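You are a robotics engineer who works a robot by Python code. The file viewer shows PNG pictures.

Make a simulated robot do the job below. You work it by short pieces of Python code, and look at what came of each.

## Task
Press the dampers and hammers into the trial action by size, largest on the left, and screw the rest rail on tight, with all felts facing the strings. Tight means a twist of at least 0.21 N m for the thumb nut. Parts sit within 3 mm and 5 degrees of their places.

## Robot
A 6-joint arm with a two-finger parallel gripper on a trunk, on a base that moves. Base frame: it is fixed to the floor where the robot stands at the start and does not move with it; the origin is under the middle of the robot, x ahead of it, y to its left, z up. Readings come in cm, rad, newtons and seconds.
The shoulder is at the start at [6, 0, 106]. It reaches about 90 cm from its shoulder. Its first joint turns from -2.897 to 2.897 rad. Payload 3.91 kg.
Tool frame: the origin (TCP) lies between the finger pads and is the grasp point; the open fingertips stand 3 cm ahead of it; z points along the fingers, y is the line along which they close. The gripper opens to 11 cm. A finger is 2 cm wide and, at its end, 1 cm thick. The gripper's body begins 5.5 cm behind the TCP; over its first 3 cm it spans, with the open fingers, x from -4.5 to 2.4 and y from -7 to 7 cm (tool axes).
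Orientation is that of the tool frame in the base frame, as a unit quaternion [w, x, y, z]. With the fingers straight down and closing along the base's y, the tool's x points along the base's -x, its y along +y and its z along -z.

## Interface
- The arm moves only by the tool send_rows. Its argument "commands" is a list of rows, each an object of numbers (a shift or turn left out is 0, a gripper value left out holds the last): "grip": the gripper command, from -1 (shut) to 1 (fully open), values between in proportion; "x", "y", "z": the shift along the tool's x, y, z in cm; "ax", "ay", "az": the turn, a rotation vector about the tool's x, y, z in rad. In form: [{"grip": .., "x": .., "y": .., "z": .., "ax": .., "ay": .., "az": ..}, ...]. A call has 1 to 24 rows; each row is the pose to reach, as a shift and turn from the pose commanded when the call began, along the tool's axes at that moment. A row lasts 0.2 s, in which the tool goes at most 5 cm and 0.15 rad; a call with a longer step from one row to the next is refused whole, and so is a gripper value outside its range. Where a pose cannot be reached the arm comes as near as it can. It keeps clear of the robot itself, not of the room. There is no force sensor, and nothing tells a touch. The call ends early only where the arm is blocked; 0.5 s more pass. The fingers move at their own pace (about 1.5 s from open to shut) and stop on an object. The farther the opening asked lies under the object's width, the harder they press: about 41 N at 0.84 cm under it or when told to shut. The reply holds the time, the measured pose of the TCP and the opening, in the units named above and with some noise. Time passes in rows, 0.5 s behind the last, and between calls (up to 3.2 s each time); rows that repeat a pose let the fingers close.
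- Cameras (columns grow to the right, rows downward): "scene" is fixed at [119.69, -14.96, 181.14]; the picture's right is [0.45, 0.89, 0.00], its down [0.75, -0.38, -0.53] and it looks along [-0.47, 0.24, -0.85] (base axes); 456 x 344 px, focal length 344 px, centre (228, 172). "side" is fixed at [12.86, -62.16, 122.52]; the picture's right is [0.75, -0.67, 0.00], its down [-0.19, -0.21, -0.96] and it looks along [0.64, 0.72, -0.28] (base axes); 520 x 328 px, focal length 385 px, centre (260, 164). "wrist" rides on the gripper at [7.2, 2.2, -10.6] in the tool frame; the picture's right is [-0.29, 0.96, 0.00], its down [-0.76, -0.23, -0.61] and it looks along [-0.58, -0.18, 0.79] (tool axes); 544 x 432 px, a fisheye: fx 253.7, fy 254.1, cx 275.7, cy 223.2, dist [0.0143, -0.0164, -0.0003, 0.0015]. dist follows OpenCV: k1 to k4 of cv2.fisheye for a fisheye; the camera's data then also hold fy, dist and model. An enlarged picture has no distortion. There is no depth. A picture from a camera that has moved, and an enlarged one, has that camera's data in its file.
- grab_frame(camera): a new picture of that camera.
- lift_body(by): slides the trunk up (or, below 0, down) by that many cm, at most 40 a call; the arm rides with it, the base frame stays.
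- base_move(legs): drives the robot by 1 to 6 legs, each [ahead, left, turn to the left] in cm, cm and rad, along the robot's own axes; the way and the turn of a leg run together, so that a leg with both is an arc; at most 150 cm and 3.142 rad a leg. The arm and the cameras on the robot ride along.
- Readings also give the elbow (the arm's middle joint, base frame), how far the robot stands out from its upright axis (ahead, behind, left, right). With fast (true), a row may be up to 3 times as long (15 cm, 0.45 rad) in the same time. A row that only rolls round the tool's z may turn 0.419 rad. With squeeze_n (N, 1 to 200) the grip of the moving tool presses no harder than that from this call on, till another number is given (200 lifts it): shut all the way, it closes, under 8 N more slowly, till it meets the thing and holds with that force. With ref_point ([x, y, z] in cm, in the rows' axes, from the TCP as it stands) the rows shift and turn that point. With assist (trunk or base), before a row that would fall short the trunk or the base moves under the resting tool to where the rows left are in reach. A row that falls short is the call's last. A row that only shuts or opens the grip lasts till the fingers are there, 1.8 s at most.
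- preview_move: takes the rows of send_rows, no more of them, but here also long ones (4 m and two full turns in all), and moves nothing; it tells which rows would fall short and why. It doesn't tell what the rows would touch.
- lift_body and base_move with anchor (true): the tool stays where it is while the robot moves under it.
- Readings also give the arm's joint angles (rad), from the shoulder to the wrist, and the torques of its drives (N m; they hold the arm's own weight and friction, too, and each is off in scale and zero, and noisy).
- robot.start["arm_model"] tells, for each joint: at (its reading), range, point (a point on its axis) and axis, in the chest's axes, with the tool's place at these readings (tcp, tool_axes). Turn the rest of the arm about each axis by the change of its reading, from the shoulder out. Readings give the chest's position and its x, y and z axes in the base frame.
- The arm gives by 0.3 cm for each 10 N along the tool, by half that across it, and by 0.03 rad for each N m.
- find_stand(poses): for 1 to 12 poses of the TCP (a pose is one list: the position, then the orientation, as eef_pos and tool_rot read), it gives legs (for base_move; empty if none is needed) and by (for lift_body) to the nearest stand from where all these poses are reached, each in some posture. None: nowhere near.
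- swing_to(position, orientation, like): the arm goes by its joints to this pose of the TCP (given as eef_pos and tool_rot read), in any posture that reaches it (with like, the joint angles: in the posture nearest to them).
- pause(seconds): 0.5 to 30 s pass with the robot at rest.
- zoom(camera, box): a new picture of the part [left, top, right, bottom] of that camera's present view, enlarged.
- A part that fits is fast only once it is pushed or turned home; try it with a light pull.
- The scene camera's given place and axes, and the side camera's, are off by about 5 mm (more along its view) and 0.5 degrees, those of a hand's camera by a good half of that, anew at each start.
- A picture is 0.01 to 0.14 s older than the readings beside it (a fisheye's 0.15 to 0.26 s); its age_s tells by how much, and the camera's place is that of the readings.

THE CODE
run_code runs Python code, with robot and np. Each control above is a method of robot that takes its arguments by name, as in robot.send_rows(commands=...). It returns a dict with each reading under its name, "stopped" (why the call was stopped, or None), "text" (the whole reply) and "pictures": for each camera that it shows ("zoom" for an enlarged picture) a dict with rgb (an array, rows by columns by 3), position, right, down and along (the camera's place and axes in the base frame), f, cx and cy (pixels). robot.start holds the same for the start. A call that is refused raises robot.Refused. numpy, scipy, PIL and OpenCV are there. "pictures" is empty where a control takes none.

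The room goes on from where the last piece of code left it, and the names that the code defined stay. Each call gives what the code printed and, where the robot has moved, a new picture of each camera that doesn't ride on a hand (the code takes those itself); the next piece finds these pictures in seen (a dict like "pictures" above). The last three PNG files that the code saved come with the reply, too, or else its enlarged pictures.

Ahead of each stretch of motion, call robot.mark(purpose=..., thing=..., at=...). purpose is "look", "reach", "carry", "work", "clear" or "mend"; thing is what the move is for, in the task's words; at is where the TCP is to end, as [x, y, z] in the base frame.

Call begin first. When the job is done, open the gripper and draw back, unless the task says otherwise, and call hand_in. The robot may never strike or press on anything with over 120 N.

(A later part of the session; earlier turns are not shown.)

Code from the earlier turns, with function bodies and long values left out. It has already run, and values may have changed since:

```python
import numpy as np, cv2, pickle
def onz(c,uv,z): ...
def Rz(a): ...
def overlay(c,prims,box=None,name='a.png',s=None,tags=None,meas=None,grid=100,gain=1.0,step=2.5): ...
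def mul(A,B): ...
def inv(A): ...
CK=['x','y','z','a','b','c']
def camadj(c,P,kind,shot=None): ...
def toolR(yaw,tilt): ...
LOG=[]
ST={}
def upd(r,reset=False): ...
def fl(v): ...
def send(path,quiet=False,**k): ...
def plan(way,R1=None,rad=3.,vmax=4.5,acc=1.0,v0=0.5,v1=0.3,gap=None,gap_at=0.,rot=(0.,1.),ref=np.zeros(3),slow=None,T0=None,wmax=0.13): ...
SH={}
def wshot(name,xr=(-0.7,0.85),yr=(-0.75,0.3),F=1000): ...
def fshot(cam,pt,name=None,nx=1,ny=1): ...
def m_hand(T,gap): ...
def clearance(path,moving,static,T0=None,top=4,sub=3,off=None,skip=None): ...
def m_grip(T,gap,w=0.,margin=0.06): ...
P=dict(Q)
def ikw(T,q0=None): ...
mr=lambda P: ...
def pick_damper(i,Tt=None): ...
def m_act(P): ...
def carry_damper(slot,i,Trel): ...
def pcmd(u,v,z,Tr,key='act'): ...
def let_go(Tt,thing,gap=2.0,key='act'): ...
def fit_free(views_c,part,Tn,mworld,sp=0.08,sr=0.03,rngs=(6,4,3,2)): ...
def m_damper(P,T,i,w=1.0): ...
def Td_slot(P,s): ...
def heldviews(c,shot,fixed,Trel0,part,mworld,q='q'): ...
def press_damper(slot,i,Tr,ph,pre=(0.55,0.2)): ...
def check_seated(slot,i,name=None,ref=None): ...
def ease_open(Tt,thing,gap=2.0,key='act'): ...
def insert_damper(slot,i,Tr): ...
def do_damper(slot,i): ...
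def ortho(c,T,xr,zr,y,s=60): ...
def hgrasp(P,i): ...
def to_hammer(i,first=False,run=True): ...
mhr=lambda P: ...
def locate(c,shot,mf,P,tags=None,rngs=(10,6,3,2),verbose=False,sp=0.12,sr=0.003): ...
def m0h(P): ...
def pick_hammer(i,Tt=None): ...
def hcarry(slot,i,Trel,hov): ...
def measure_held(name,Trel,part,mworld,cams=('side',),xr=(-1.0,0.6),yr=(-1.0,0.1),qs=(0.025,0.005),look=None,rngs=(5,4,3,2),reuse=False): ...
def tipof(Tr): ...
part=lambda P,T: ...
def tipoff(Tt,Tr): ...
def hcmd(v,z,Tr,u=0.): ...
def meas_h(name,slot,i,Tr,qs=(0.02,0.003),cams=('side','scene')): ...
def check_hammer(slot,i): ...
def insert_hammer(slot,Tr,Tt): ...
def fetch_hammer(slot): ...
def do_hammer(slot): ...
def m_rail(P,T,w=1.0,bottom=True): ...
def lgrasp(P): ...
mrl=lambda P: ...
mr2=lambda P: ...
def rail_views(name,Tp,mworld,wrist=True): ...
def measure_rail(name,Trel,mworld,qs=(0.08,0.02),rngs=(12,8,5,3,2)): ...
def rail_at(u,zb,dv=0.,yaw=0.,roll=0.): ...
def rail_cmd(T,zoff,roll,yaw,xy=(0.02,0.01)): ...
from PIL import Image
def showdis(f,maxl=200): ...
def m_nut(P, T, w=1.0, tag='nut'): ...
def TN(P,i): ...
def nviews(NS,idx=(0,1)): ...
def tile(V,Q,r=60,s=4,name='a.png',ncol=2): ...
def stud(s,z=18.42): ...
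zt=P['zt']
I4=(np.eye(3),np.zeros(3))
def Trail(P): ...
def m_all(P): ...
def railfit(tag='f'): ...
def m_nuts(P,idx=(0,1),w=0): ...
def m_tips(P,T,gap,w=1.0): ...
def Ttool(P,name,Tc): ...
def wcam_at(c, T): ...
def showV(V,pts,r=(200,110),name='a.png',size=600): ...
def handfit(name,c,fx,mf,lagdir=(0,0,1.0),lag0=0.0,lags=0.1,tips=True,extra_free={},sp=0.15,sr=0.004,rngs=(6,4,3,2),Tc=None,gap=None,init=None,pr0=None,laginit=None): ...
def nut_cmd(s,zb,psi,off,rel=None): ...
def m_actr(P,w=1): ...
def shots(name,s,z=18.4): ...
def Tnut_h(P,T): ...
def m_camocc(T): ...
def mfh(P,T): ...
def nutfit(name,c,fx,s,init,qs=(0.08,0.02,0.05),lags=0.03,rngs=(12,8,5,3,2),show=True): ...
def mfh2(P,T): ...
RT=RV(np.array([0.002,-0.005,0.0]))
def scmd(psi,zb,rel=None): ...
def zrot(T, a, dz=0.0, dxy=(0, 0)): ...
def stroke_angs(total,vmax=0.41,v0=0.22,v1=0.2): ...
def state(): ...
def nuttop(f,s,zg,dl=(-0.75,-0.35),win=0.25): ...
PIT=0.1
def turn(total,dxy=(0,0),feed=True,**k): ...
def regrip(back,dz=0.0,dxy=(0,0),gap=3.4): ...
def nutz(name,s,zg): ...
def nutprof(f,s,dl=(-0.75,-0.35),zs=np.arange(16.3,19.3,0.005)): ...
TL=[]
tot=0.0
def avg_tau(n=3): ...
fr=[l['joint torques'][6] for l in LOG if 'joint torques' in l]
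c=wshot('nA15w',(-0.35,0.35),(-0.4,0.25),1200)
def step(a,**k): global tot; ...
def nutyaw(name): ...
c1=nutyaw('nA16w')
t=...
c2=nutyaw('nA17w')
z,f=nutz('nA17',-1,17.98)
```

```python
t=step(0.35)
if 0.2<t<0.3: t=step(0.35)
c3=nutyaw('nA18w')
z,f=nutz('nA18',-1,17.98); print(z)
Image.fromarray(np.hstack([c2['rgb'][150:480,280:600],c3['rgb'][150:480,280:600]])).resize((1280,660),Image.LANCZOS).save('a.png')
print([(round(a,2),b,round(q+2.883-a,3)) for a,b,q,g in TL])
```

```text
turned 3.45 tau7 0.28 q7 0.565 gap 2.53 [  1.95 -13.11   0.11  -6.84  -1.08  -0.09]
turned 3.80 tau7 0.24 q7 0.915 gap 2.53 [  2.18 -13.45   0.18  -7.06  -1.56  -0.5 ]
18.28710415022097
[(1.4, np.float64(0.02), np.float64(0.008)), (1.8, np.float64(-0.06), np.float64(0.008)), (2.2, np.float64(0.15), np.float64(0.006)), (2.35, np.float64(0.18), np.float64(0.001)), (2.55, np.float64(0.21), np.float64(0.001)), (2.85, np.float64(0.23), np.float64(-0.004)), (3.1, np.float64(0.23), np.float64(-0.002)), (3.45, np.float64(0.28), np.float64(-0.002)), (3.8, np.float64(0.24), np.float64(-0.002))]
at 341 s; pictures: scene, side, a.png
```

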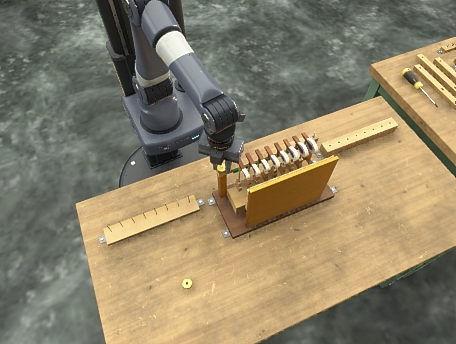

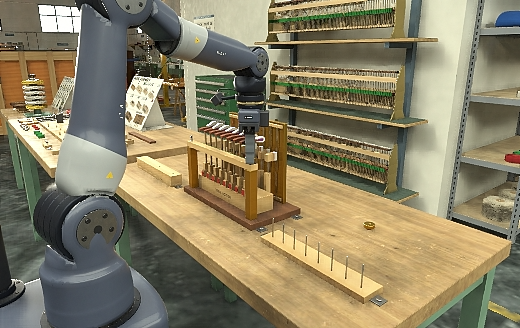

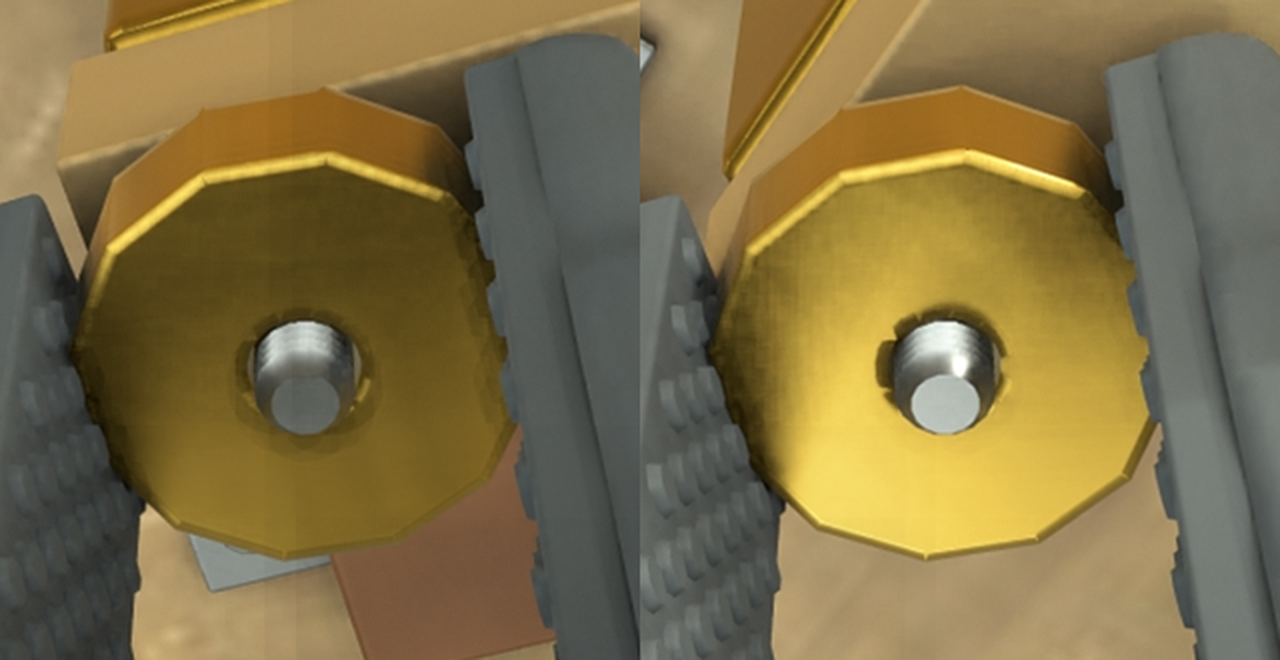

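```python
P['SRa']=0.0
def m_snut(P,s,zb,w=0,yaw=0.0): return m_nut(P,(Rz(yaw),stud(s,zb)),w=w,tag='snut%d'%s)
psiN=P['N0a']+np.pi/6-0.131
offN=np.array([-0.10,-0.18,-0.26])
pn=np.array([P['N0x'],P['N0y'],zt+3.0+3.4])-offN
T0=ST['Tc']; p0=T0[1]
path=plan([p0+np.array([0,0,5.5]),p0+np.array([4,-9,5.5]),pn+np.array([-1.0,1.0,8]),pn],R1=RT@toolR(psiN,0),rad=5,vmax=4.5,acc=1.0,v0=0.6,v1=0.4,gap=4.3,gap_at=14,rot=(0.07,0.95),wmax=0.14)
path=[(T0[0],T0[1],3.4)]+path
print(len(path))
stat=m_all(P)+m_nuts(P,(0,))+m_snut(P,-1,16.59)
clearance(path[:8],m_hand(I4,3.5),stat,top=5,off=(np.eye(3),np.array([-0.05,-0.05,-0.15])))
clearance(path[8:],m_hand(I4,4.4),stat,top=5,T0=path[7][:2],off=(np.eye(3),offN))
for R,p,g in path: print(p,round(float(np.arctan2(-R[1,0],-R[0,0])),3),g, np.round(ikw((R,p)),2))
```

```text
19
clear: fing/snut-1 0.33@0, fing/rail 0.52@0, fing2/h4wood 0.70@0, fing/railfelt 0.73@0, fing/snut-1c 0.93@0
clear: fing/nut0 2.06@10, fing/nut0c 2.95@10
[71.2789  6.9965 99.9184] -0.795 3.4 [-0.13  0.36  0.    1.45  0.    1.33  0.93]
[ 71.2852   6.9823 100.9596] -0.795 None [-0.12  0.35  0.    1.42  0.    1.36  0.93]
[ 71.4435   6.6262 102.8753] -0.795 None [-0.12  0.34  0.    1.38  0.    1.41  0.92]
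[ 71.9595   5.4652 104.5499] -0.781 None [-0.09  0.34  0.    1.33  0.    1.47  0.87]
[ 72.8646   3.4286 105.358 ] -0.735 None [-0.04  0.36  0.    1.28  0.    1.5   0.78]
[ 74.2883   0.5139 105.2855] -0.629 None [0.03 0.4  0.   1.23 0.   1.51 0.61]
[ 75.9831  -1.9199 104.6502] -0.494 None [0.08 0.45 0.   1.18 0.   1.51 0.42]
[ 77.66    -3.6483 103.7086] -0.36 4.3 [0.11 0.5  0.   1.13 0.   1.5  0.25]
[ 79.3154  -4.937  102.5868] -0.225 4.3 [0.13 0.56 0.   1.08 0.   1.49 0.1 ]
[ 80.9223  -6.1049 101.4595] -0.09 4.3 [ 0.15  0.62  0.    1.03  0.    1.49 -0.06]
[ 82.514   -7.2617 100.3429] 0.045 4.3 [ 0.17  0.67  0.    0.97  0.    1.49 -0.21]
[84.1383 -8.4422 99.2034] 0.179 4.3 [ 0.19  0.73  0.    0.91  0.    1.49 -0.36]
[85.8541 -9.6892 97.9997] 0.314 4.3 [ 0.2   0.8   0.    0.84  0.    1.5  -0.51]
[ 87.7559 -11.0718  96.6524] 0.449 4.3 [ 0.22  0.88  0.    0.74  0.    1.52 -0.66]
[ 89.7426 -12.5424  94.5476] 0.581 4.3 [ 0.24  0.97  0.    0.64  0.    1.53 -0.81]
[ 91.0873 -13.5927  91.6515] 0.671 4.3 [ 0.25  1.04  0.    0.59  0.    1.51 -0.91]
[ 91.581  -14.0364  89.0392] 0.701 4.3 [ 0.25  1.08  0.    0.59  0.    1.47 -0.95]
[ 91.7994 -14.2547  87.2924] 0.701 4.3 [ 0.25  1.11  0.    0.59  0.    1.44 -0.95]
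[ 91.9037 -14.3591  86.4573] 0.701 4.3 [ 0.26  1.12  0.    0.59  0.    1.42 -0.95]
at 341 s; pictures: none, as the robot has not moved
```

```python
robot.mark(purpose='clear',thing='thumb nut',at=fl(path[3][1]))
# one flowing call for letting go, lifting and reaching
robot.mark(purpose='reach',thing='thumb nut',at=fl(pn+np.array([0,0,-3.05])))
send(path)
c=wshot('nB0',(-0.6,0.6),(-0.6,0.3),1000)
cs=fshot('side',np.array([P['N0x'],P['N0y'],zt+2.5]),'nB0s')
Tg=(ST['Tc'][0],ST['Tc'][1]+offN)
A=overlay(camadj(wcam_at(c,Tg),P,'wr'),m_nuts(P,(0,),w=1)+m_grip(Tg,ST['gap']),None,None,s=0.8,step=4); A.save('a.png')
z,f=nutz('nA19',-1,17.97); print('right nut top',z)
h,w=f['rgb'].shape[:2]
B=overlay(camadj(cs,P,'sd'),m_nuts(P,(0,),w=1)+m_tips(P,Tg,ST['gap']),[140,44,380,284],None,s=2.8,step=4)
C=Image.fromarray(f['rgb']).crop((w//2-55,h//2-45,w//2+55,h//2+65)).resize(B.size,Image.LANCZOS)
Image.fromarray(np.hstack([np.array(B),np.array(C)])).save('b.png')
```

```text
t 345.8 pos [ 91.65 -14.27  86.3 ] m-c [-0.2537  0.0891 -0.1573] rot m-c [-0.0046  0.0062 -0.0009] gap 4.29 stopped None
   q [0.253, 1.114, 0.0, 0.604, -0.002, 1.422, -0.948] tau [-0.59, -25.62, -0.05, -6.98, -0.22, 0.07, 0.06] chest [23.58, 1.5, 96.07]
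right nut top 17.985495746024775
at 346 s; pictures: scene, side, a.png, b.png
```

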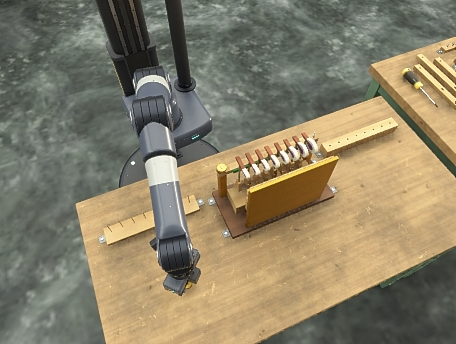

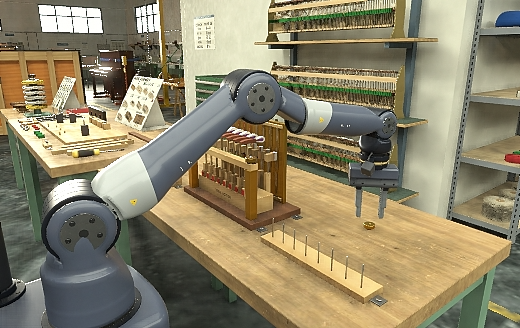

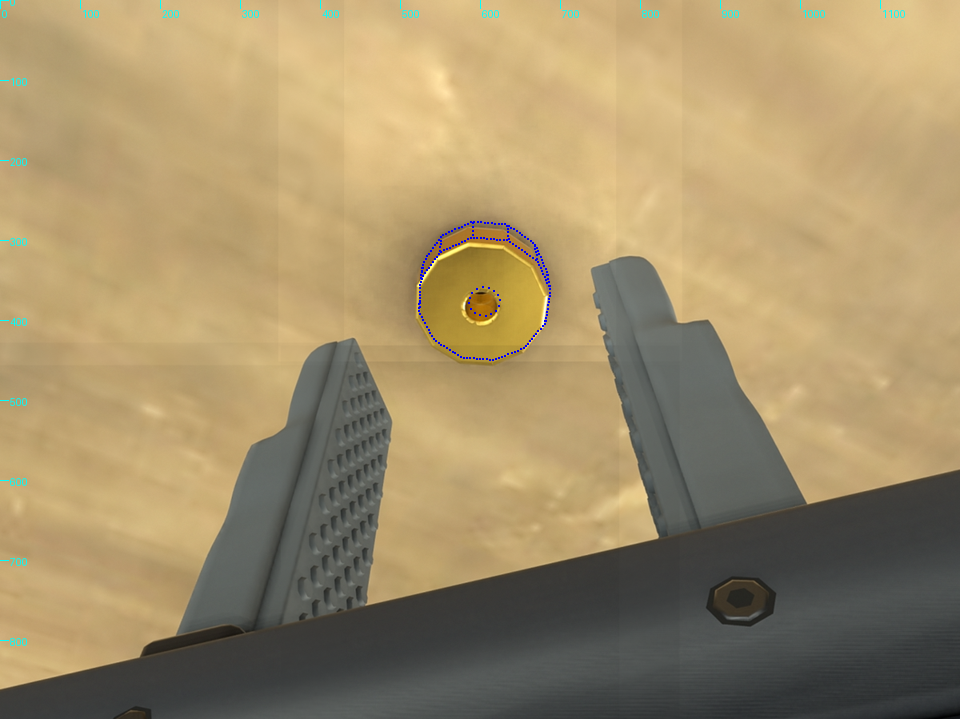

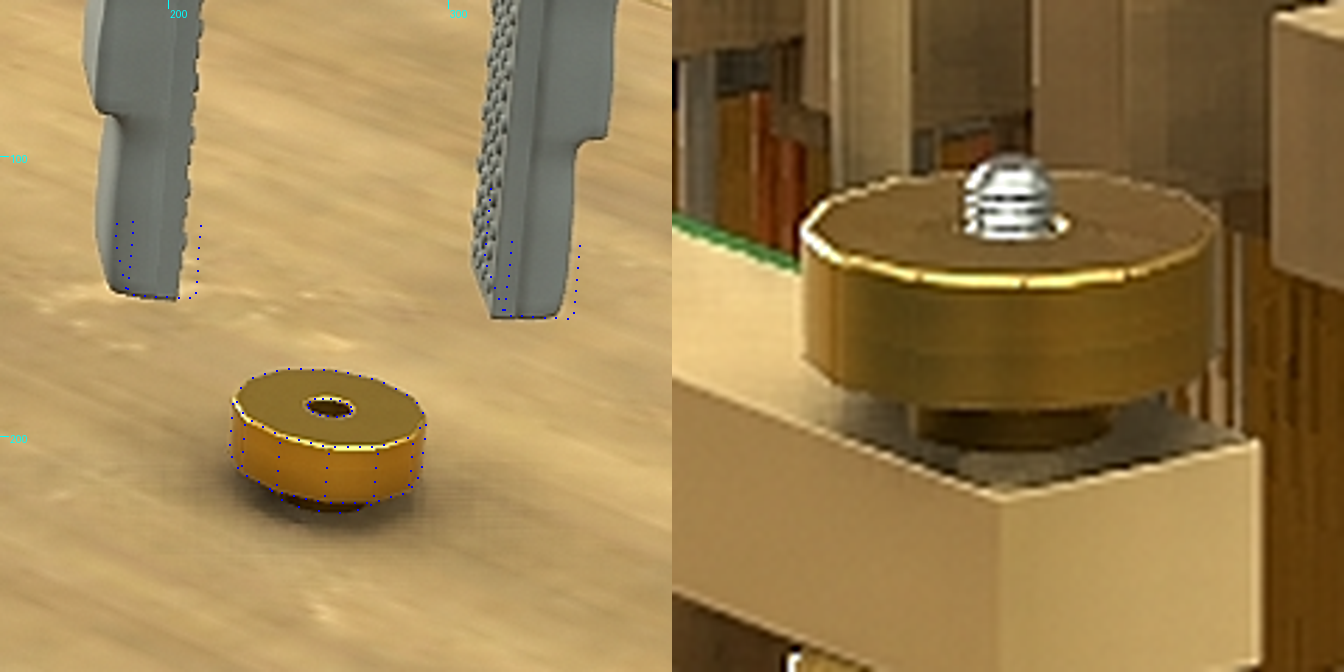

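```python
d=TN(P,0)[1][:2]-onz(camadj(wcam_at(c,(ST['Tc'][0],ST['Tc'][1]+np.array([0,0,-0.33]))),P,'wr'),np.array([601.5,381.0]),zt+1.35)[:2]
print(d)
Tt,V=handfit('nB0',c,[cs],lambda P,T:m_nuts(P,(0,),w=1),lagdir=(-0.1,0.1,0.98),lag0=-0.05,lags=0.1,init=[d[0],d[1],-0.28],rngs=(6,4,3,2),sp=0.3,pr0=[-0.2,0,-0.25,-0.003,0.006,0])
showV(V,np.array([P['N0x'],P['N0y'],zt+2.5]),r=(220,130))
```

```text
[-0.1508 -0.1311]
nB0 [212, 129] true-cmd [-0.3123 -0.106  -0.2182 -0.0124 -0.009  -0.0037] sd [0.0118 0.0102 0.0098 0.002  0.0022 0.0029] lag 0.086 {}
at 346 s; pictures: a.png
```

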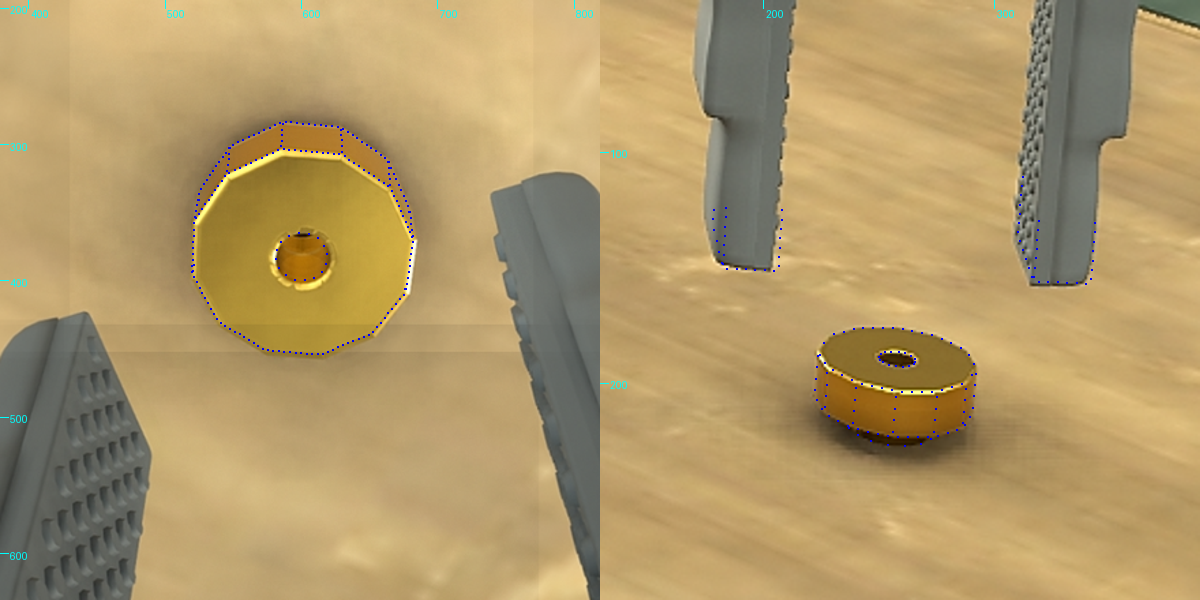

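```python
offN=np.array([-0.22,-0.03,-0.26])
pg=np.array([P['N0x'],P['N0y'],zt+3.0+0.36])-offN
R=ST['Tc'][0]; p0=ST['Tc'][1]
robot.mark(purpose='reach',thing='thumb nut',at=fl(pg))
path=[(R,np.r_[p0[:2]+(pg-p0)[:2]*f,p0[2]+(pg-p0)[2]*g],None) for f,g in ((0.6,0.25),(1,0.6),(1,0.88),(1,1))]
send(path+[(R,pg,0.0)],squeeze_n=25)
c=wshot('nB1',(-0.6,0.6),(-0.5,0.45),1100)
cs=fshot('side',np.array([P['N0x'],P['N0y'],zt+2.0]),'nB1s')
Tt,V=handfit('nB1',c,[cs],lambda P,T:m_nuts(P,(0,),w=1),lag0=-0.05,lags=0.02,init=list(offN)+[-0.003,0.006,0],pr0=list(offN)+[-0.003,0.006,0],rngs=(10,6,4,3,2),extra_free={'N0x':0.15,'N0y':0.15,'N0a':0.15,'N0z':0.02})
showV(V,np.array([P['N0x'],P['N0y'],zt+1.5]),r=(220,110))
print(mul(inv(Tt),TN(P,0)))
```

```text
t 348.0 pos [ 91.85 -14.64  83.38] m-c [-0.1737 -0.1309 -0.0373] rot m-c [-0.0034  0.0088 -0.0035] gap 2.69 stopped None
   q [0.257, 1.155, 0.0, 0.614, -0.003, 1.374, -0.951] tau [-0.75, -26.13, 0.07, -6.82, -0.13, 0.1, 0.06] chest [23.59, 1.49, 96.07]
nB1 [242, 119] true-cmd [-0.1918 -0.1377 -0.2522 -0.002   0.0076  0.0009] sd [0.0353 0.0216 0.0206 0.0022 0.0021 0.0032] lag -0.081 {'N0x': (91.8599, 0.0349), 'N0y': (-14.6132, 0.021), 'N0a': (0.3088, 0.0053), 'N0z': (0.0015, 0.0181)}
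(array([[-0.9236, -0.3834,  0.0019],
       [-0.3834,  0.9236,  0.0017],
       [-0.0025,  0.0008, -1.    ]]), array([-0.0496,  0.0019,  3.3662]))
at 348 s; pictures: scene, side, a.png
```

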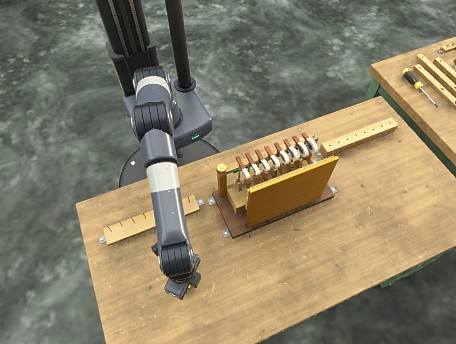

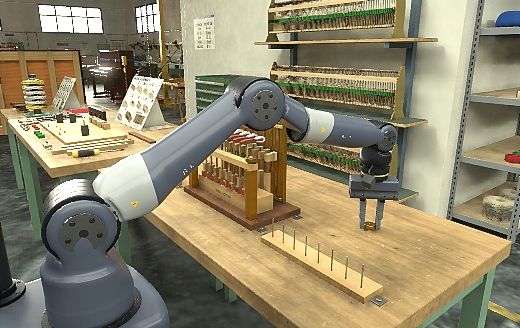

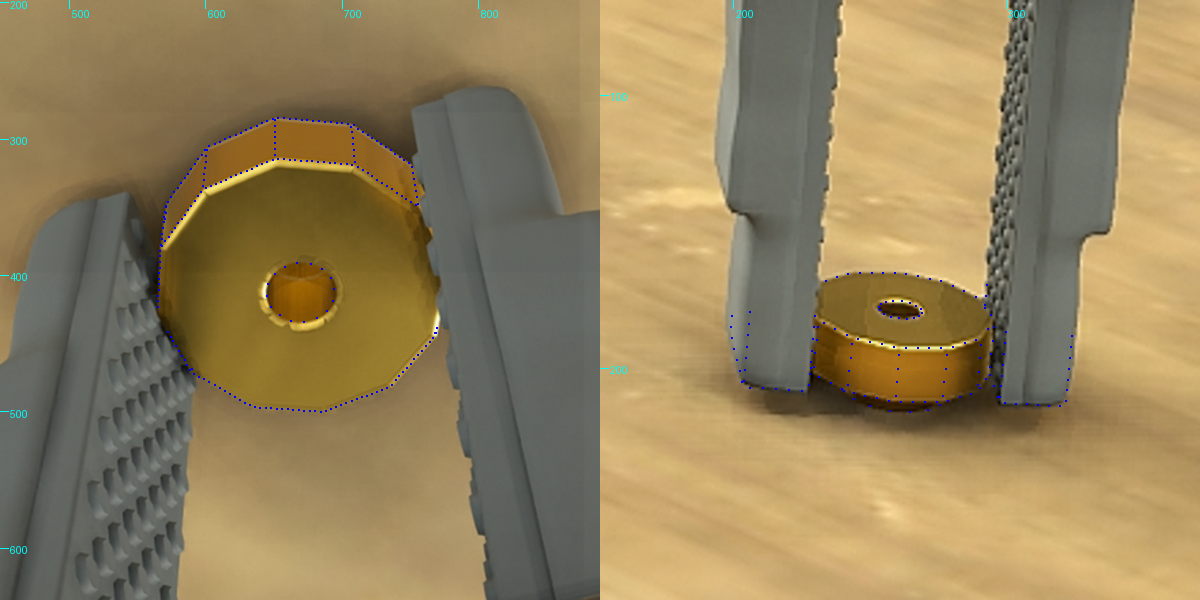

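```python
Tn_rel=(mul(inv(Tt),TN(P,0))[0],np.array([-0.04,0.0,3.39]))
for k in CK: P['nq'+k]=0.0
psi0=3.50
SC_={'s':1,'off':np.array([-0.08,0.0,-0.2]),'rel':Tn_rel[1]}
Th=scmd(psi0,18.42+0.45)
p0=ST['Tc'][1]
path=plan([p0+np.array([-1.0,1.0,15]),np.array([75.5,3,112]),Th[1]+np.array([-0.5,-7,9.0]),Th[1]+np.array([0,0,7.5]),Th[1]],R1=Th[0],rad=9,vmax=4.6,acc=1.1,v0=0.6,v1=0.3,rot=(0.0,0.9),wmax=0.145)
print(len(path))
mov=m_hand(I4,2.8)+m_nut(P,Tn_rel)
stat=m_all(P)+m_snut(P,-1,16.59)
clearance(path,mov,stat,top=8,off=(np.eye(3),SC_['off']))
for R,p,g in path: print(p,round(float(np.arctan2(-R[1,0],-R[0,0])),3),g, np.round(ikw((R,p)),2))
```

```text
29
clear: nutc/stud 0.45@28, nut/stud 0.89@28, fing2/h5wood 0.90@28, fing/stud 1.09@28, fing/h5wood 1.28@26, fing2/h5felt 1.60@28, fing/h5felt 1.85@26, fing2/h5shank 1.88@28
[ 91.9512 -14.4366  84.5052] 0.703 None [ 0.26  1.14  0.    0.61  0.    1.39 -0.95]
[ 91.8106 -14.296   86.6145] 0.718 None [ 0.25  1.11  0.    0.6   0.    1.42 -0.97]
[ 91.6005 -14.0858  89.7455] 0.764 None [ 0.25  1.08  0.    0.57  0.    1.49 -1.01]
[ 91.0012 -13.4643  93.7884] 0.864 None [ 0.25  1.03  0.    0.55  0.    1.56 -1.1 ]
[ 89.7858 -12.1835  97.4822] 1.003 None [ 0.23  0.96  0.    0.57  0.    1.61 -1.23]
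[ 88.3213 -10.6322 100.1242] 1.143 None [ 0.21  0.88  0.    0.63  0.    1.63 -1.35]
[ 86.7466  -8.9601 102.075 ] 1.283 None [ 0.19  0.81  0.    0.69  0.    1.63 -1.46]
[ 85.1393  -7.2511 103.566 ] 1.423 None [ 0.16  0.75  0.    0.76  0.    1.63 -1.58]
[ 83.5967  -5.6107 104.9157] 1.563 None [ 0.14  0.69  0.    0.82  0.    1.63 -1.69]
[ 82.1157  -4.0356 106.2115] 1.703 None [ 0.11  0.63  0.    0.87  0.    1.64 -1.81]
[ 80.6757  -2.5028 107.4713] 1.843 None [ 0.08  0.58  0.    0.91  0.    1.65 -1.92]
[ 79.3201  -0.8869 108.6351] 1.983 None [ 0.05  0.54  0.    0.94  0.    1.66 -2.03]
[ 78.0986   0.9052 109.6406] 2.123 None [ 0.02  0.5   0.    0.96  0.    1.67 -2.14]
[ 77.0289   2.8799 110.4694] 2.263 None [-0.02  0.47  0.    0.98  0.    1.69 -2.23]
[ 76.1283   5.0335 111.1042] 2.403 None [-0.07  0.44  0.    1.    0.    1.7  -2.33]
[ 75.4116   7.3571 111.5313] 2.543 None [-0.12  0.43  0.    1.    0.    1.7  -2.42]
[ 74.8876   9.8422 111.7428] 2.684 None [-0.18  0.43  0.    1.    0.    1.71 -2.5 ]
[ 74.5552  12.4891 111.7399] 2.824 None [-0.23  0.43  0.    0.99  0.    1.71 -2.58]
[ 74.2734  15.32   111.6623] 2.964 None [-0.29  0.45  0.    0.98  0.    1.71 -2.66]
[ 73.9645  18.4228 111.5772] 3.104 None [-0.36  0.47  0.    0.95  0.    1.72 -2.74]
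[ 73.6109  21.9884 111.4779] -3.039 None [-0.43  0.5   0.    0.9  -0.    1.73  3.47]
[ 73.2427  26.28   111.2957] -2.906 None [-0.51  0.55  0.    0.83 -0.    1.75  3.42]
[ 73.0252  30.2132 110.9976] -2.824 None [-0.58  0.61  0.    0.75 -0.    1.77  3.41]
[ 73.0248  33.1103 110.6034] -2.791 None [-0.62  0.67  0.    0.67 -0.    1.79  3.42]
[ 73.156   35.0402 109.7851] -2.783 None [-0.65  0.71  0.    0.63 -0.    1.79  3.44]
[ 73.2518  36.381  107.647 ] -2.783 None [-0.67  0.74  0.    0.65 -0.    1.75  3.46]
[ 73.2934  36.9635 104.8856] -2.783 None [-0.68  0.75  0.    0.72 -0.    1.67  3.46]
[ 73.3019  37.0817 103.0631] -2.783 None [-0.68  0.75  0.    0.77 -0.    1.62  3.47]
[ 73.3026  37.0925 102.2573] -2.783 None [-0.68  0.75  0.    0.79 -0.    1.6   3.47]
at 348 s; pictures: none, as the robot has not moved
```

```python
pos=plan([p0+np.array([-1.0,1.0,15]),np.array([75.5,3,112]),Th[1]+np.array([-0.5,-7,9.0]),Th[1]+np.array([0,0,7.5]),Th[1]],R1=ST['Tc'][0],rad=9,vmax=4.45,acc=1.0,v0=0.6,v1=0.3)
print(len(pos))
n=len(pos); assert n<=24
w=np.r_[0.4,0.8,np.ones(n-5),0.6,0.25,0.0]; w=w/w.sum()*(psi0-psiN); print(w.max())
ps=psiN+np.cumsum(w)
path=[(RT@toolR(a,0),p,None) for a,(R_,p,g) in zip(ps,pos)]
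out=clearance(path,mov,stat,top=8,off=(np.eye(3),SC_['off']))
q7=[(ikw((R,p))[6]+np.pi+0.0)%(2*np.pi)-np.pi for R,p,g in path]; print(np.round(q7,2))
print(np.round([np.linalg.norm(b[1]-a[1]) for a,b in zip(path[:-1],path[1:])],2))
if w.max()<0.149 and min(q7)>-2.92:
    robot.mark(purpose='carry',thing='thumb nut',at=fl(scmd(psi0,17.0)[1]))
    send(path)
    c,fx=shots('nB2',1)
    Tt,Tn,V=nutfit('nB2',c,fx,1,list(SC_['off'])+[-0.003,0.007,0],qs=(0.05,0.002,0.15),rngs=(14,9,6,4,3,2))
```

```text
23
0.1395836595634152
clear: nutc/stud 0.45@22, nut/stud 0.89@22, fing2/h5wood 0.90@22, fing/stud 1.09@22, fing/h5wood 1.34@20, fing2/h5felt 1.60@22, fing/h5felt 1.84@20, fing2/h5shank 1.89@22
[-1.01 -1.12 -1.26 -1.39 -1.51 -1.62 -1.73 -1.82 -1.91 -1.99 -2.05 -2.09 -2.14 -2.19 -2.24 -2.3  -2.37 -2.47 -2.58 -2.71 -2.78 -2.82 -2.82]
[2.07 3.05 4.02 4.4  4.4  4.4  4.41 4.41 4.4  4.4  4.4  4.41 4.41 4.41 4.4  3.74 2.76 2.03 2.53 2.74 1.77 0.79]
t 353.1 pos [ 73.35  37.19 102.09] m-c [ 0.0474  0.0975 -0.1673] rot m-c [ 0.0003  0.0034 -0.0005] gap 2.69 stopped None
   q [-0.677, 0.754, 0.0, 0.787, -0.002, 1.599, -2.815] tau [0.22, -21.51, 0.08, -7.49, -0.2, -0.03, -0.01] chest [23.52, 1.65, 96.12]
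nB2 [771, 424, 184] true-cmd [-0.032   0.1849 -0.2856 -0.0052  0.0068 -0.0005] sd [0.0045 0.0035 0.0064 0.0003 0.0005 0.0005] lag -0.012 {'nqx': (0.0471, 0.005), 'nqy': (-0.0068, 0.0024), 'nqz': (-0.0141, 0.0074), 'nqa': (-0.001, 0.0017), 'nqb': (0.0021, 0.0016), 'nqc': (-0.0093, 0.0041)}
  nut bottom - stud top (world) [-0.0049  0.1824  0.3506] tilt [0.0021 0.0014] rel in hand [-0.0809 -0.0244  3.404 ]
at 353 s; pictures: scene, side, a.png
```

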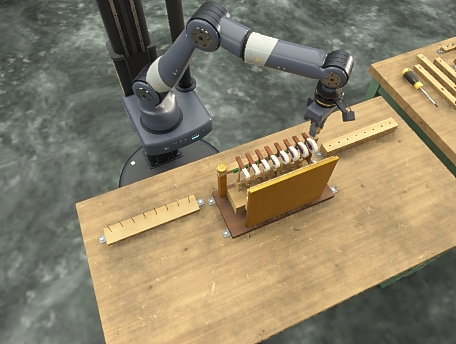

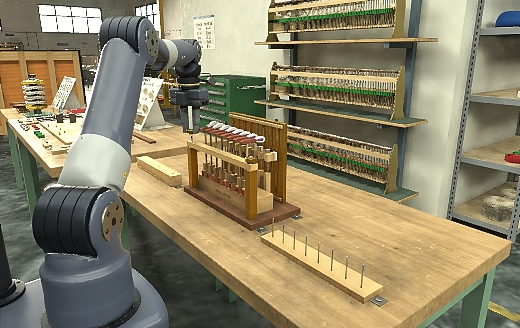

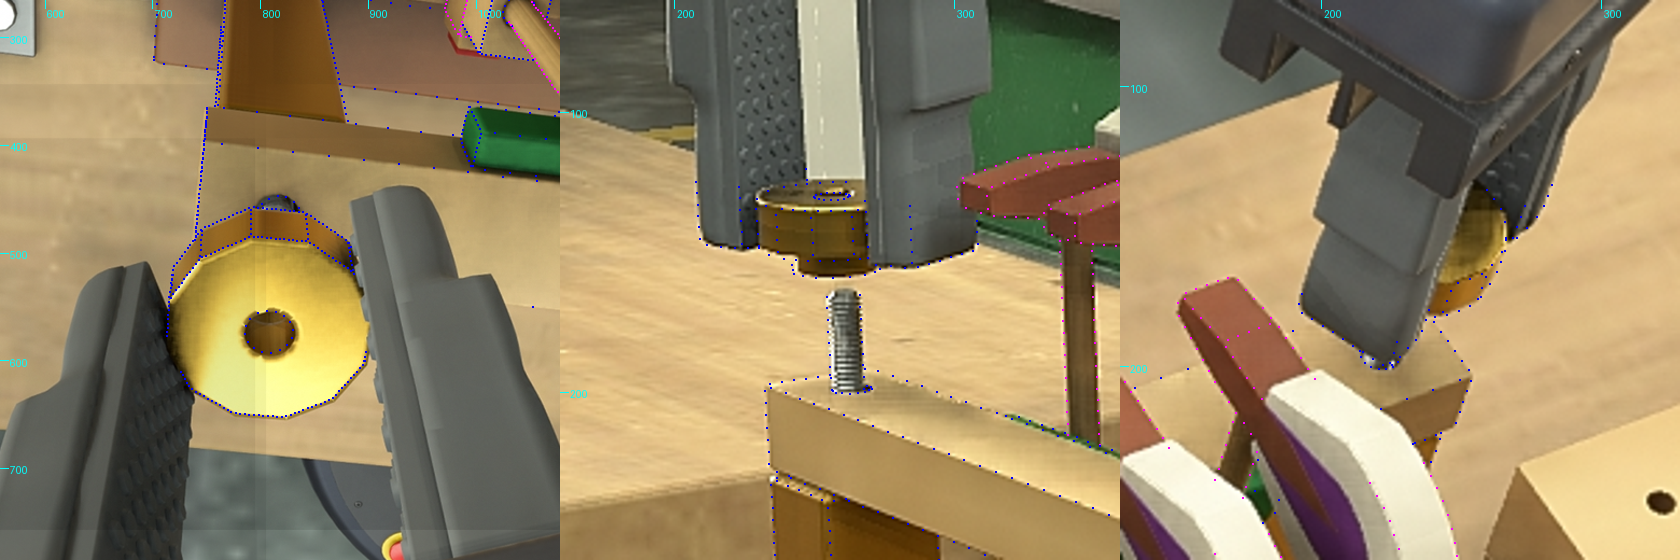

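```python
T0=ST['Tc']
path=[zrot(T0,0,dz,(0.0,-0.125*f))+(None,) for dz,f in ((0.12,0.8),(0.25,1),(0.38,1),(0.52,1),(0.68,1))]
send(path)
c,fx=shots('nB3',1)
Tt,Tn,V=nutfit('nB3',c,fx,1,[-0.04,0.12,-0.22,-0.004,0.007,0],qs=(0.02,0.003,0.15),rngs=(10,6,4,3,2))
```

```text
t 354.3 pos [ 73.28  37.09 101.48] m-c [-0.026   0.1212 -0.0973] rot m-c [ 0.0027  0.0018 -0.0005] gap 2.69 stopped None
   q [-0.674, 0.749, 0.0, 0.813, 0.0, 1.573, -2.819] tau [0.21, -21.33, 0.38, -7.09, -0.46, 0.41, 0.04] chest [23.53, 1.67, 96.12]
nB3 [739, 422, 166] true-cmd [-0.052   0.0942 -0.227  -0.0036  0.005  -0.0022] sd [0.0041 0.0036 0.0073 0.0004 0.0004 0.0005] lag 0.076 {'nqx': (0.0507, 0.0052), 'nqy': (-0.0089, 0.0029), 'nqz': (-0.0221, 0.0073), 'nqa': (-0.0019, 0.0022), 'nqb': (0.0035, 0.0019), 'nqc': (-0.0072, 0.0046)}
  nut bottom - stud top (world) [-0.0188 -0.0242 -0.2789] tilt [-0.0012 -0.0011] rel in hand [-0.0834 -0.0276  3.412 ]
at 354 s; pictures: scene, side, a.png
```

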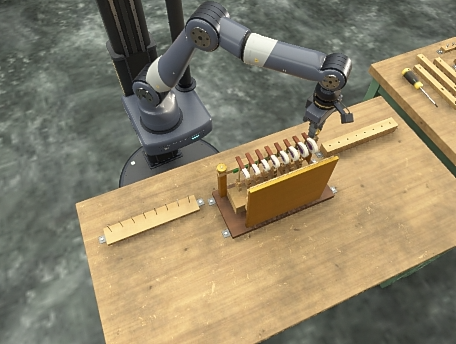

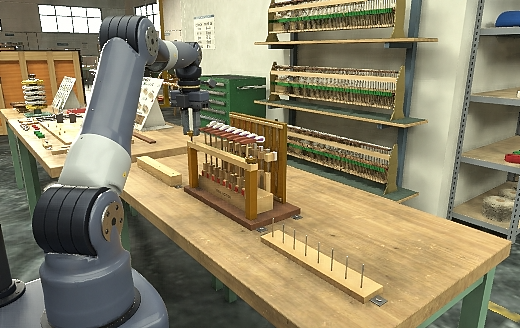

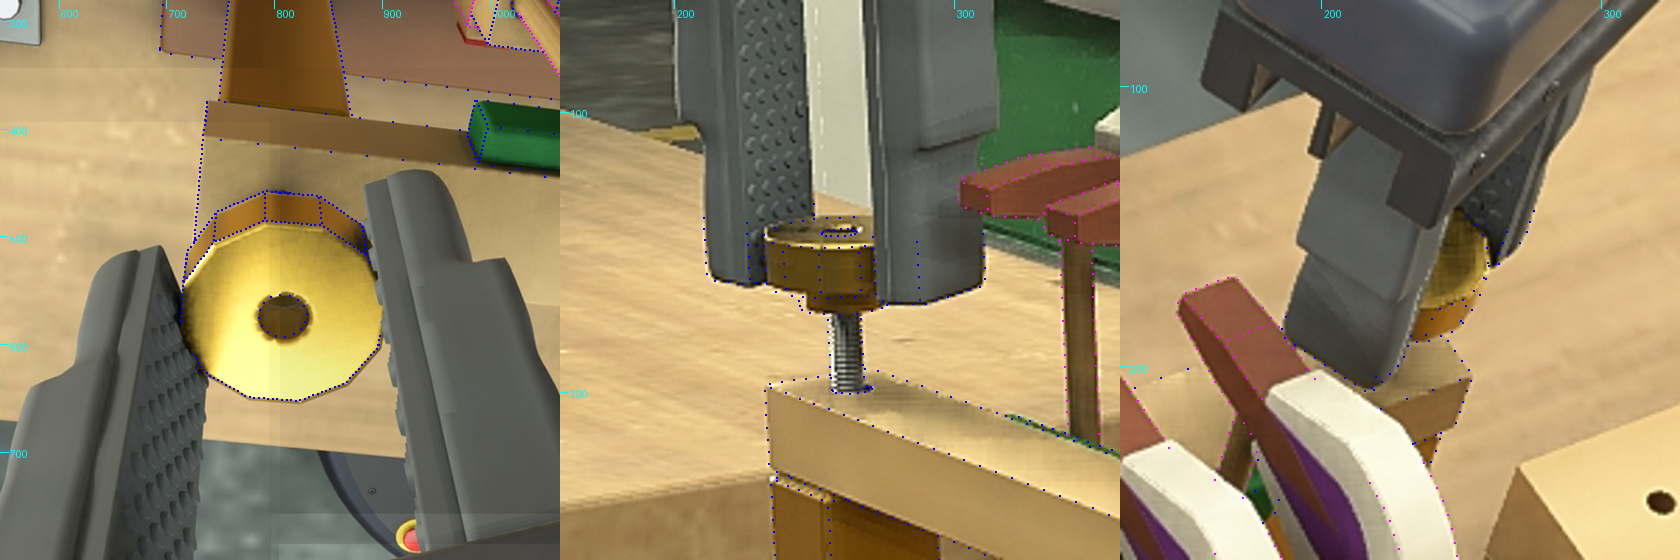

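```python
T0=ST['Tc']
send([zrot(T0,0,dz,(0.015,0.015))+(None,) for dz in (0.2,0.5,0.8,1.03,1.2,1.32)])
c,fx=shots('nB4',1,17.6)
Tt,Tn,V=nutfit('nB4',c,fx,1,[-0.05,0.09,-0.05,-0.004,0.006,0],qs=(0.02,0.003,0.15),rngs=(8,6,4,3,2))
def nutz(name,s,zg,dl=(-0.75,-0.35)):
    f=fshot('side',stud(s,17.6),name); return nuttop(f,s,zg,dl=dl),f
print('top',nuttop(fx[0],1,18.39))
```

```text
t 355.7 pos [ 73.24  37.1  100.4 ] m-c [-0.0876  0.1135  0.1427] rot m-c [ 0.0003  0.0034 -0.0025] gap 2.69 stopped None
   q [-0.674, 0.756, 0.0, 0.838, 0.002, 1.543, -2.819] tau [1.36, -17.0, 0.11, -4.69, -1.02, 0.29, 0.03] chest [23.49, 1.67, 96.13]
nB4 [835, 450, 190] true-cmd [-0.0601  0.1246 -0.0596 -0.0014  0.0058 -0.0019] sd [0.0042 0.0032 0.0067 0.0003 0.0004 0.0005] lag -0.015 {'nqx': (0.0347, 0.005), 'nqy': (-0.0108, 0.0028), 'nqz': (-0.0249, 0.0071), 'nqa': (-0.0012, 0.0021), 'nqb': (0.0055, 0.0019), 'nqc': (-0.0152, 0.0043)}
  nut bottom - stud top (world) [ 0.008   0.0328 -1.4343] tilt [-0.0024 -0.0025] rel in hand [-0.0679 -0.0233  3.4148]
top 18.374077290000876
at 356 s; pictures: scene, side, a.png
```

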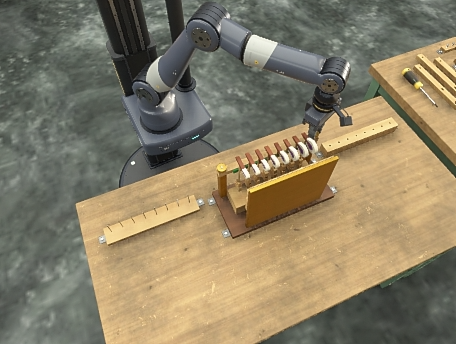

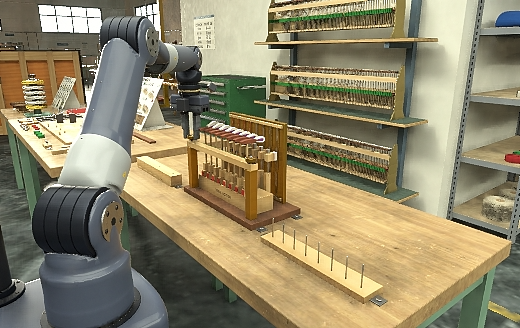

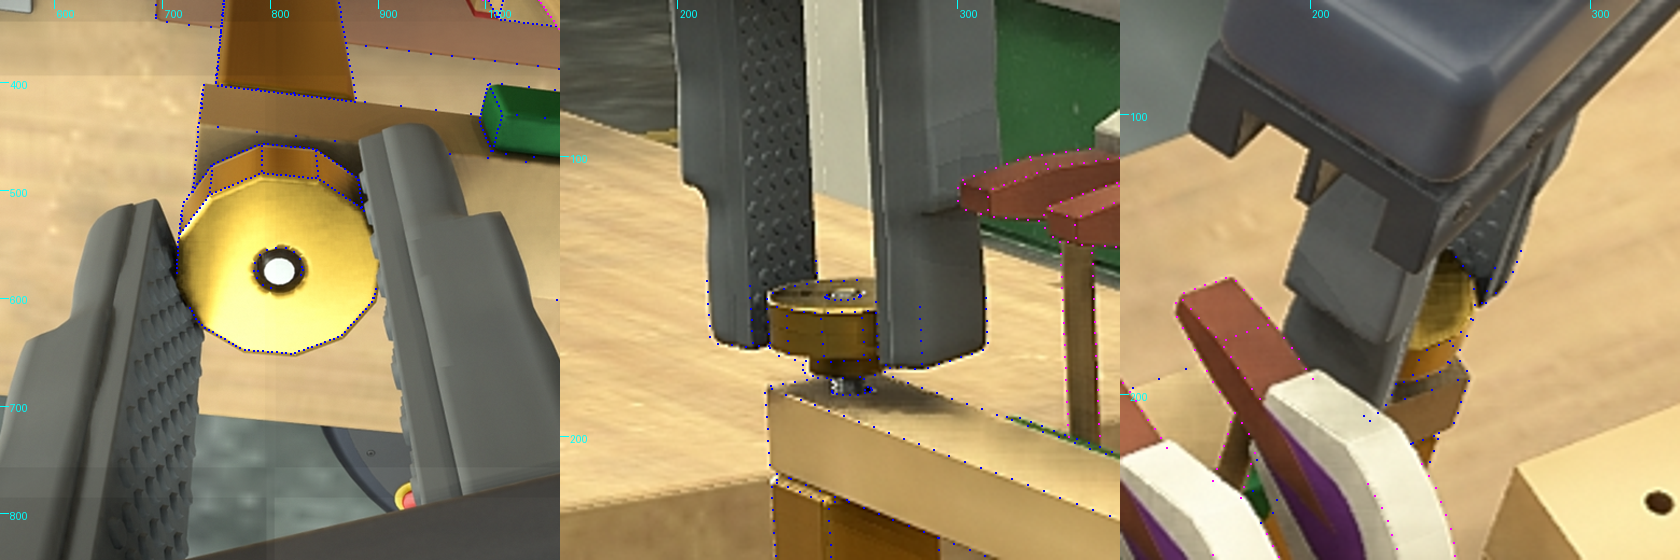

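```python
T0=ST['Tc']
test=[zrot(T0,a,0.35)+(None,) for a in np.arange(0.2,6.3,0.2)]
out=clearance(test,m_hand(I4,3.5),m_all(P),top=6,T0=zrot(T0,0,0.35),off=(np.eye(3),np.array([-0.06,0.1,-0.2])))
robot.mark(purpose='work',thing='thumb nut',at=fl(T0[1]+np.array([0,0,-0.3])))
rel=np.array([-0.072,-0.02,0.0])
def turn_about(total,rel,feed):
    T0=ST['Tc']; ax=T0[1]+T0[0]@rel; o=[]
    for a in stroke_angs(total):
        R=T0[0]@Rz(a); o.append((R,ax-R@rel+T0[0][:,2]*feed*a/total,None))
    return o
if out[0][1][0]>0.3:
    try: send(turn_about(5.68,rel,0.03))
    except robot.Refused as e: print('refused',e)
    z,f=nutz('nB5',1,18.29); print('top',z)
```

```text
clear: fing/rail 0.45@3, fing2/h5wood 0.53@19, fing/railfelt 0.66@18, fing/h5wood 0.94@3, fing2/h5shank 1.08@13, fing2/h5felt 1.17@0
t 359.1 pos [ 73.23  37.2  100.18] m-c [-0.0809  0.1724 -0.0473] rot m-c [-0.0038  0.0041  0.0006] gap 2.67 stopped None
   q [-0.675, 0.759, 0.0, 0.834, 0.002, 1.548, 2.861] tau [1.59, -18.81, 0.07, -5.46, -0.91, 0.53, 0.07] chest [23.5, 1.68, 96.12]
top 18.28368728369898
at 359 s; pictures: scene, side, 1784_zoom.png
```

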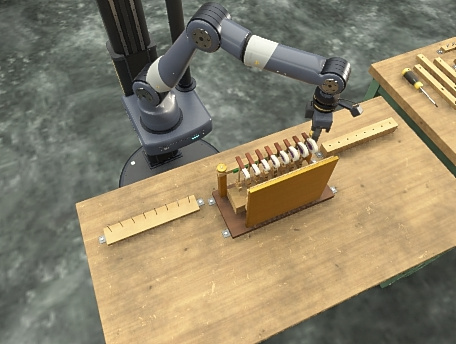

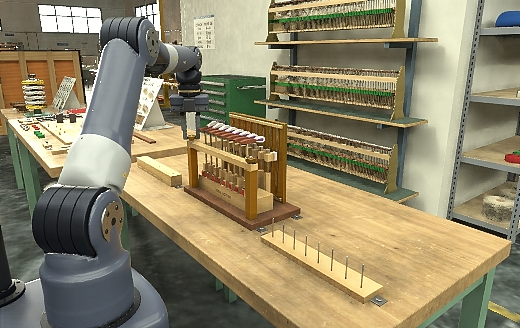

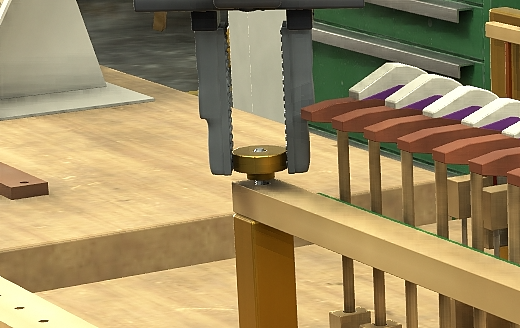

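```python
zs_=[z]; cum=5.68; W=5.76
for i in range(3):
    pth=regrip(W,dz=-0.10,dxy=(-0.065,0.02)) if i==0 else regrip(W)
    send(pth,squeeze_n=25,quiet=True); g=ST['gap']; print('regrip gap',g,'q7',state()[1][6],state()[0])
    S=min(5.76,2.89-state()[1][6]); Wn=5.498 if g<2.6 else 5.76
    S=min(S,5.76) if Wn>5.6 else min(S,5.76)
    send(turn(S)); cum+=S
    z,f=nutz('nB%d'%(6+i),1,zs_[-1]-0.09); zs_.append(z); print('cum %.2f top %.3f'%(cum,z))
    W=5.498 if ST['gap']<2.6 else 5.76
    if abs(state()[0][6])>0.15 or zs_[-2]-z<0.05: break
h,w=f['rgb'].shape[:2]
Image.fromarray(f['rgb']).crop((w//2-50,h//2-35,w//2+50,h//2+45)).resize((1000,800),Image.LANCZOS).save('a.png')
```

```text
regrip gap 2.52 q7 -2.897 [  0.79 -21.51   0.21  -6.72  -0.42   0.46  -0.01]
t 367.8 pos [73.3  37.24 99.97] m-c [ 0.0541  0.1924 -0.2657] rot m-c [-0.0002  0.0059 -0.0074] gap 2.54 stopped None
   q [-0.675, 0.757, 0.0, 0.841, 0.003, 1.539, 2.866] tau [0.37, -21.45, 0.12, -6.97, -0.5, 0.51, 0.08] chest [23.53, 1.67, 96.12]
cum 11.44 top 18.192
regrip gap 2.54 q7 -2.632 [  0.55 -21.27   0.08  -7.03  -0.57   0.54   0.02]
t 376.1 pos [ 73.3   37.01 100.01] m-c [ 0.0537 -0.0378 -0.1378] rot m-c [-0.0002  0.0059 -0.0022] gap 2.54 stopped None
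   q [-0.674, 0.757, 0.0, 0.843, 0.003, 1.538, 2.887] tau [1.17, -21.52, -0.02, -8.3, -0.78, -0.41, 0.1] chest [23.49, 1.65, 96.12]
cum 16.96 top 18.107
regrip gap 2.54 q7 -2.616 [  2.06 -21.83   0.12  -7.15  -0.96   0.19  -0.05]
t 384.5 pos [73.24 37.28 99.75] m-c [-0.0068  0.2321 -0.3102] rot m-c [0.0016 0.0023 0.0058] gap 2.54 stopped None
   q [-0.674, 0.757, 0.0, 0.848, 0.002, 1.531, 2.885] tau [1.79, -21.15, 0.29, -7.82, -0.9, 0.12, 0.03] chest [23.51, 1.68, 96.12]
cum 22.47 top 18.020
at 384 s; pictures: scene, side, a.png
```

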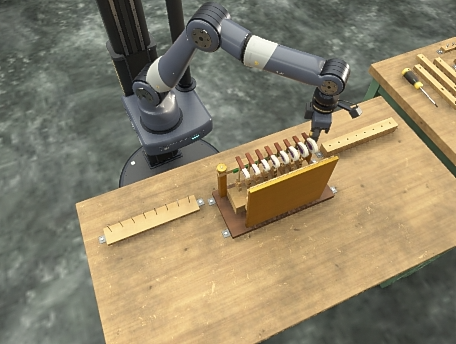

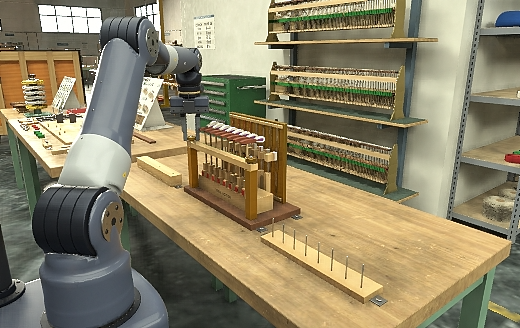

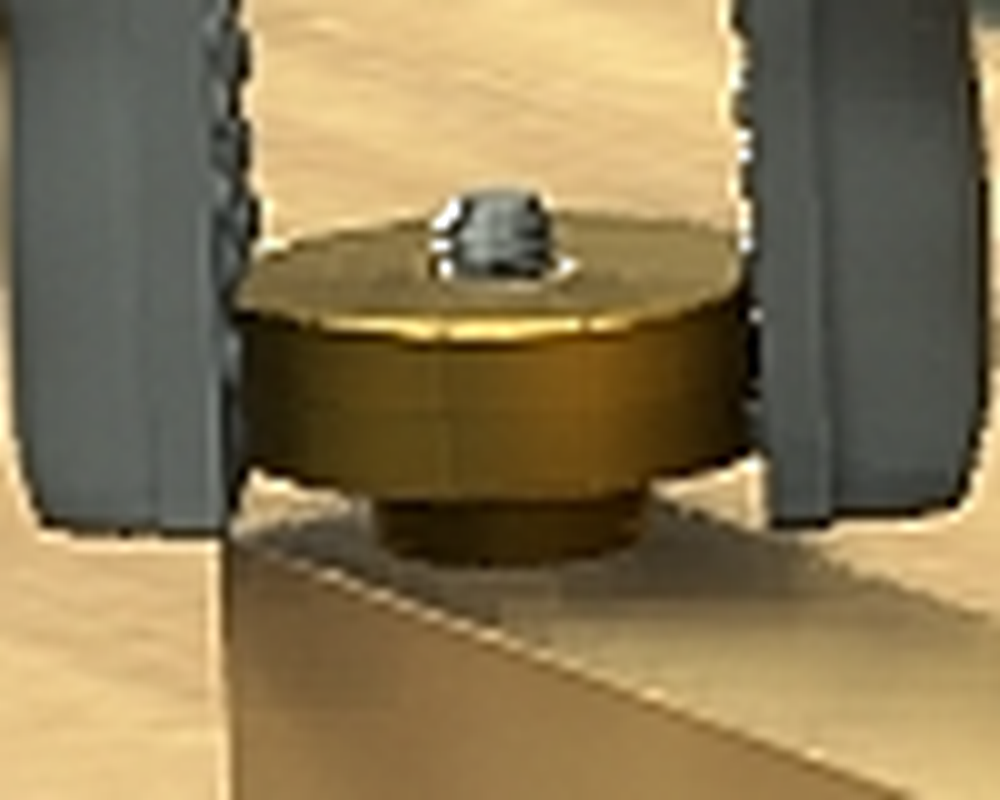

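```python
send(regrip(5.498),squeeze_n=30)
q70=state()[1][6]; TL2=TL; TL=[]; tot=0.0
t=step(2.0)
while tot<3.2:
    t=step(0.4)
    z,f=nutz('nB9',1,17.98); print('   top %.3f'%z)
    if t>0.33: break
print([(round(a,2),float(b),round(float(q-q70-a),3)) for a,b,q,g in TL])
```

```text
t 389.0 pos [73.32 37.13 99.87] m-c [ 0.0732  0.0821 -0.1902] rot m-c [-0.0001  0.0071 -0.0043] gap 2.54 stopped None
   q [-0.674, 0.759, 0.0, 0.843, 0.003, 1.539, -2.606] tau [1.48, -21.67, 0.09, -7.1, -0.83, 0.16, 0.05] chest [23.51, 1.68, 96.12]
turned 2.00 tau7 0.10 q7 -0.599 gap 2.53 [  1.39 -20.94   0.37  -8.22  -0.73  -0.26]
turned 2.40 tau7 0.09 q7 -0.204 gap 2.53 [  1.15 -21.17  -0.06  -7.96  -0.83  -0.34]
   top 17.979
turned 2.80 tau7 0.20 q7 0.197 gap 2.53 [  1.46 -20.24   0.    -7.23  -0.6   -0.37]
   top 17.975
turned 3.20 tau7 0.17 q7 0.597 gap 2.53 [  1.54 -20.56   0.11  -8.18  -0.84  -0.18]
   top 17.969
turned 3.60 tau7 0.18 q7 0.988 gap 2.54 [  2.94 -20.49   0.16  -6.87  -1.41   0.12]
   top 17.963
[(2.0, 0.1, 0.007), (2.4, 0.09, 0.002), (2.8, 0.2, 0.003), (3.2, 0.17, 0.003), (3.6, 0.18, -0.006)]
at 394 s; pictures: scene, side, 1801_zoom.png, 1803_zoom.png, 1805_zoom.png
```

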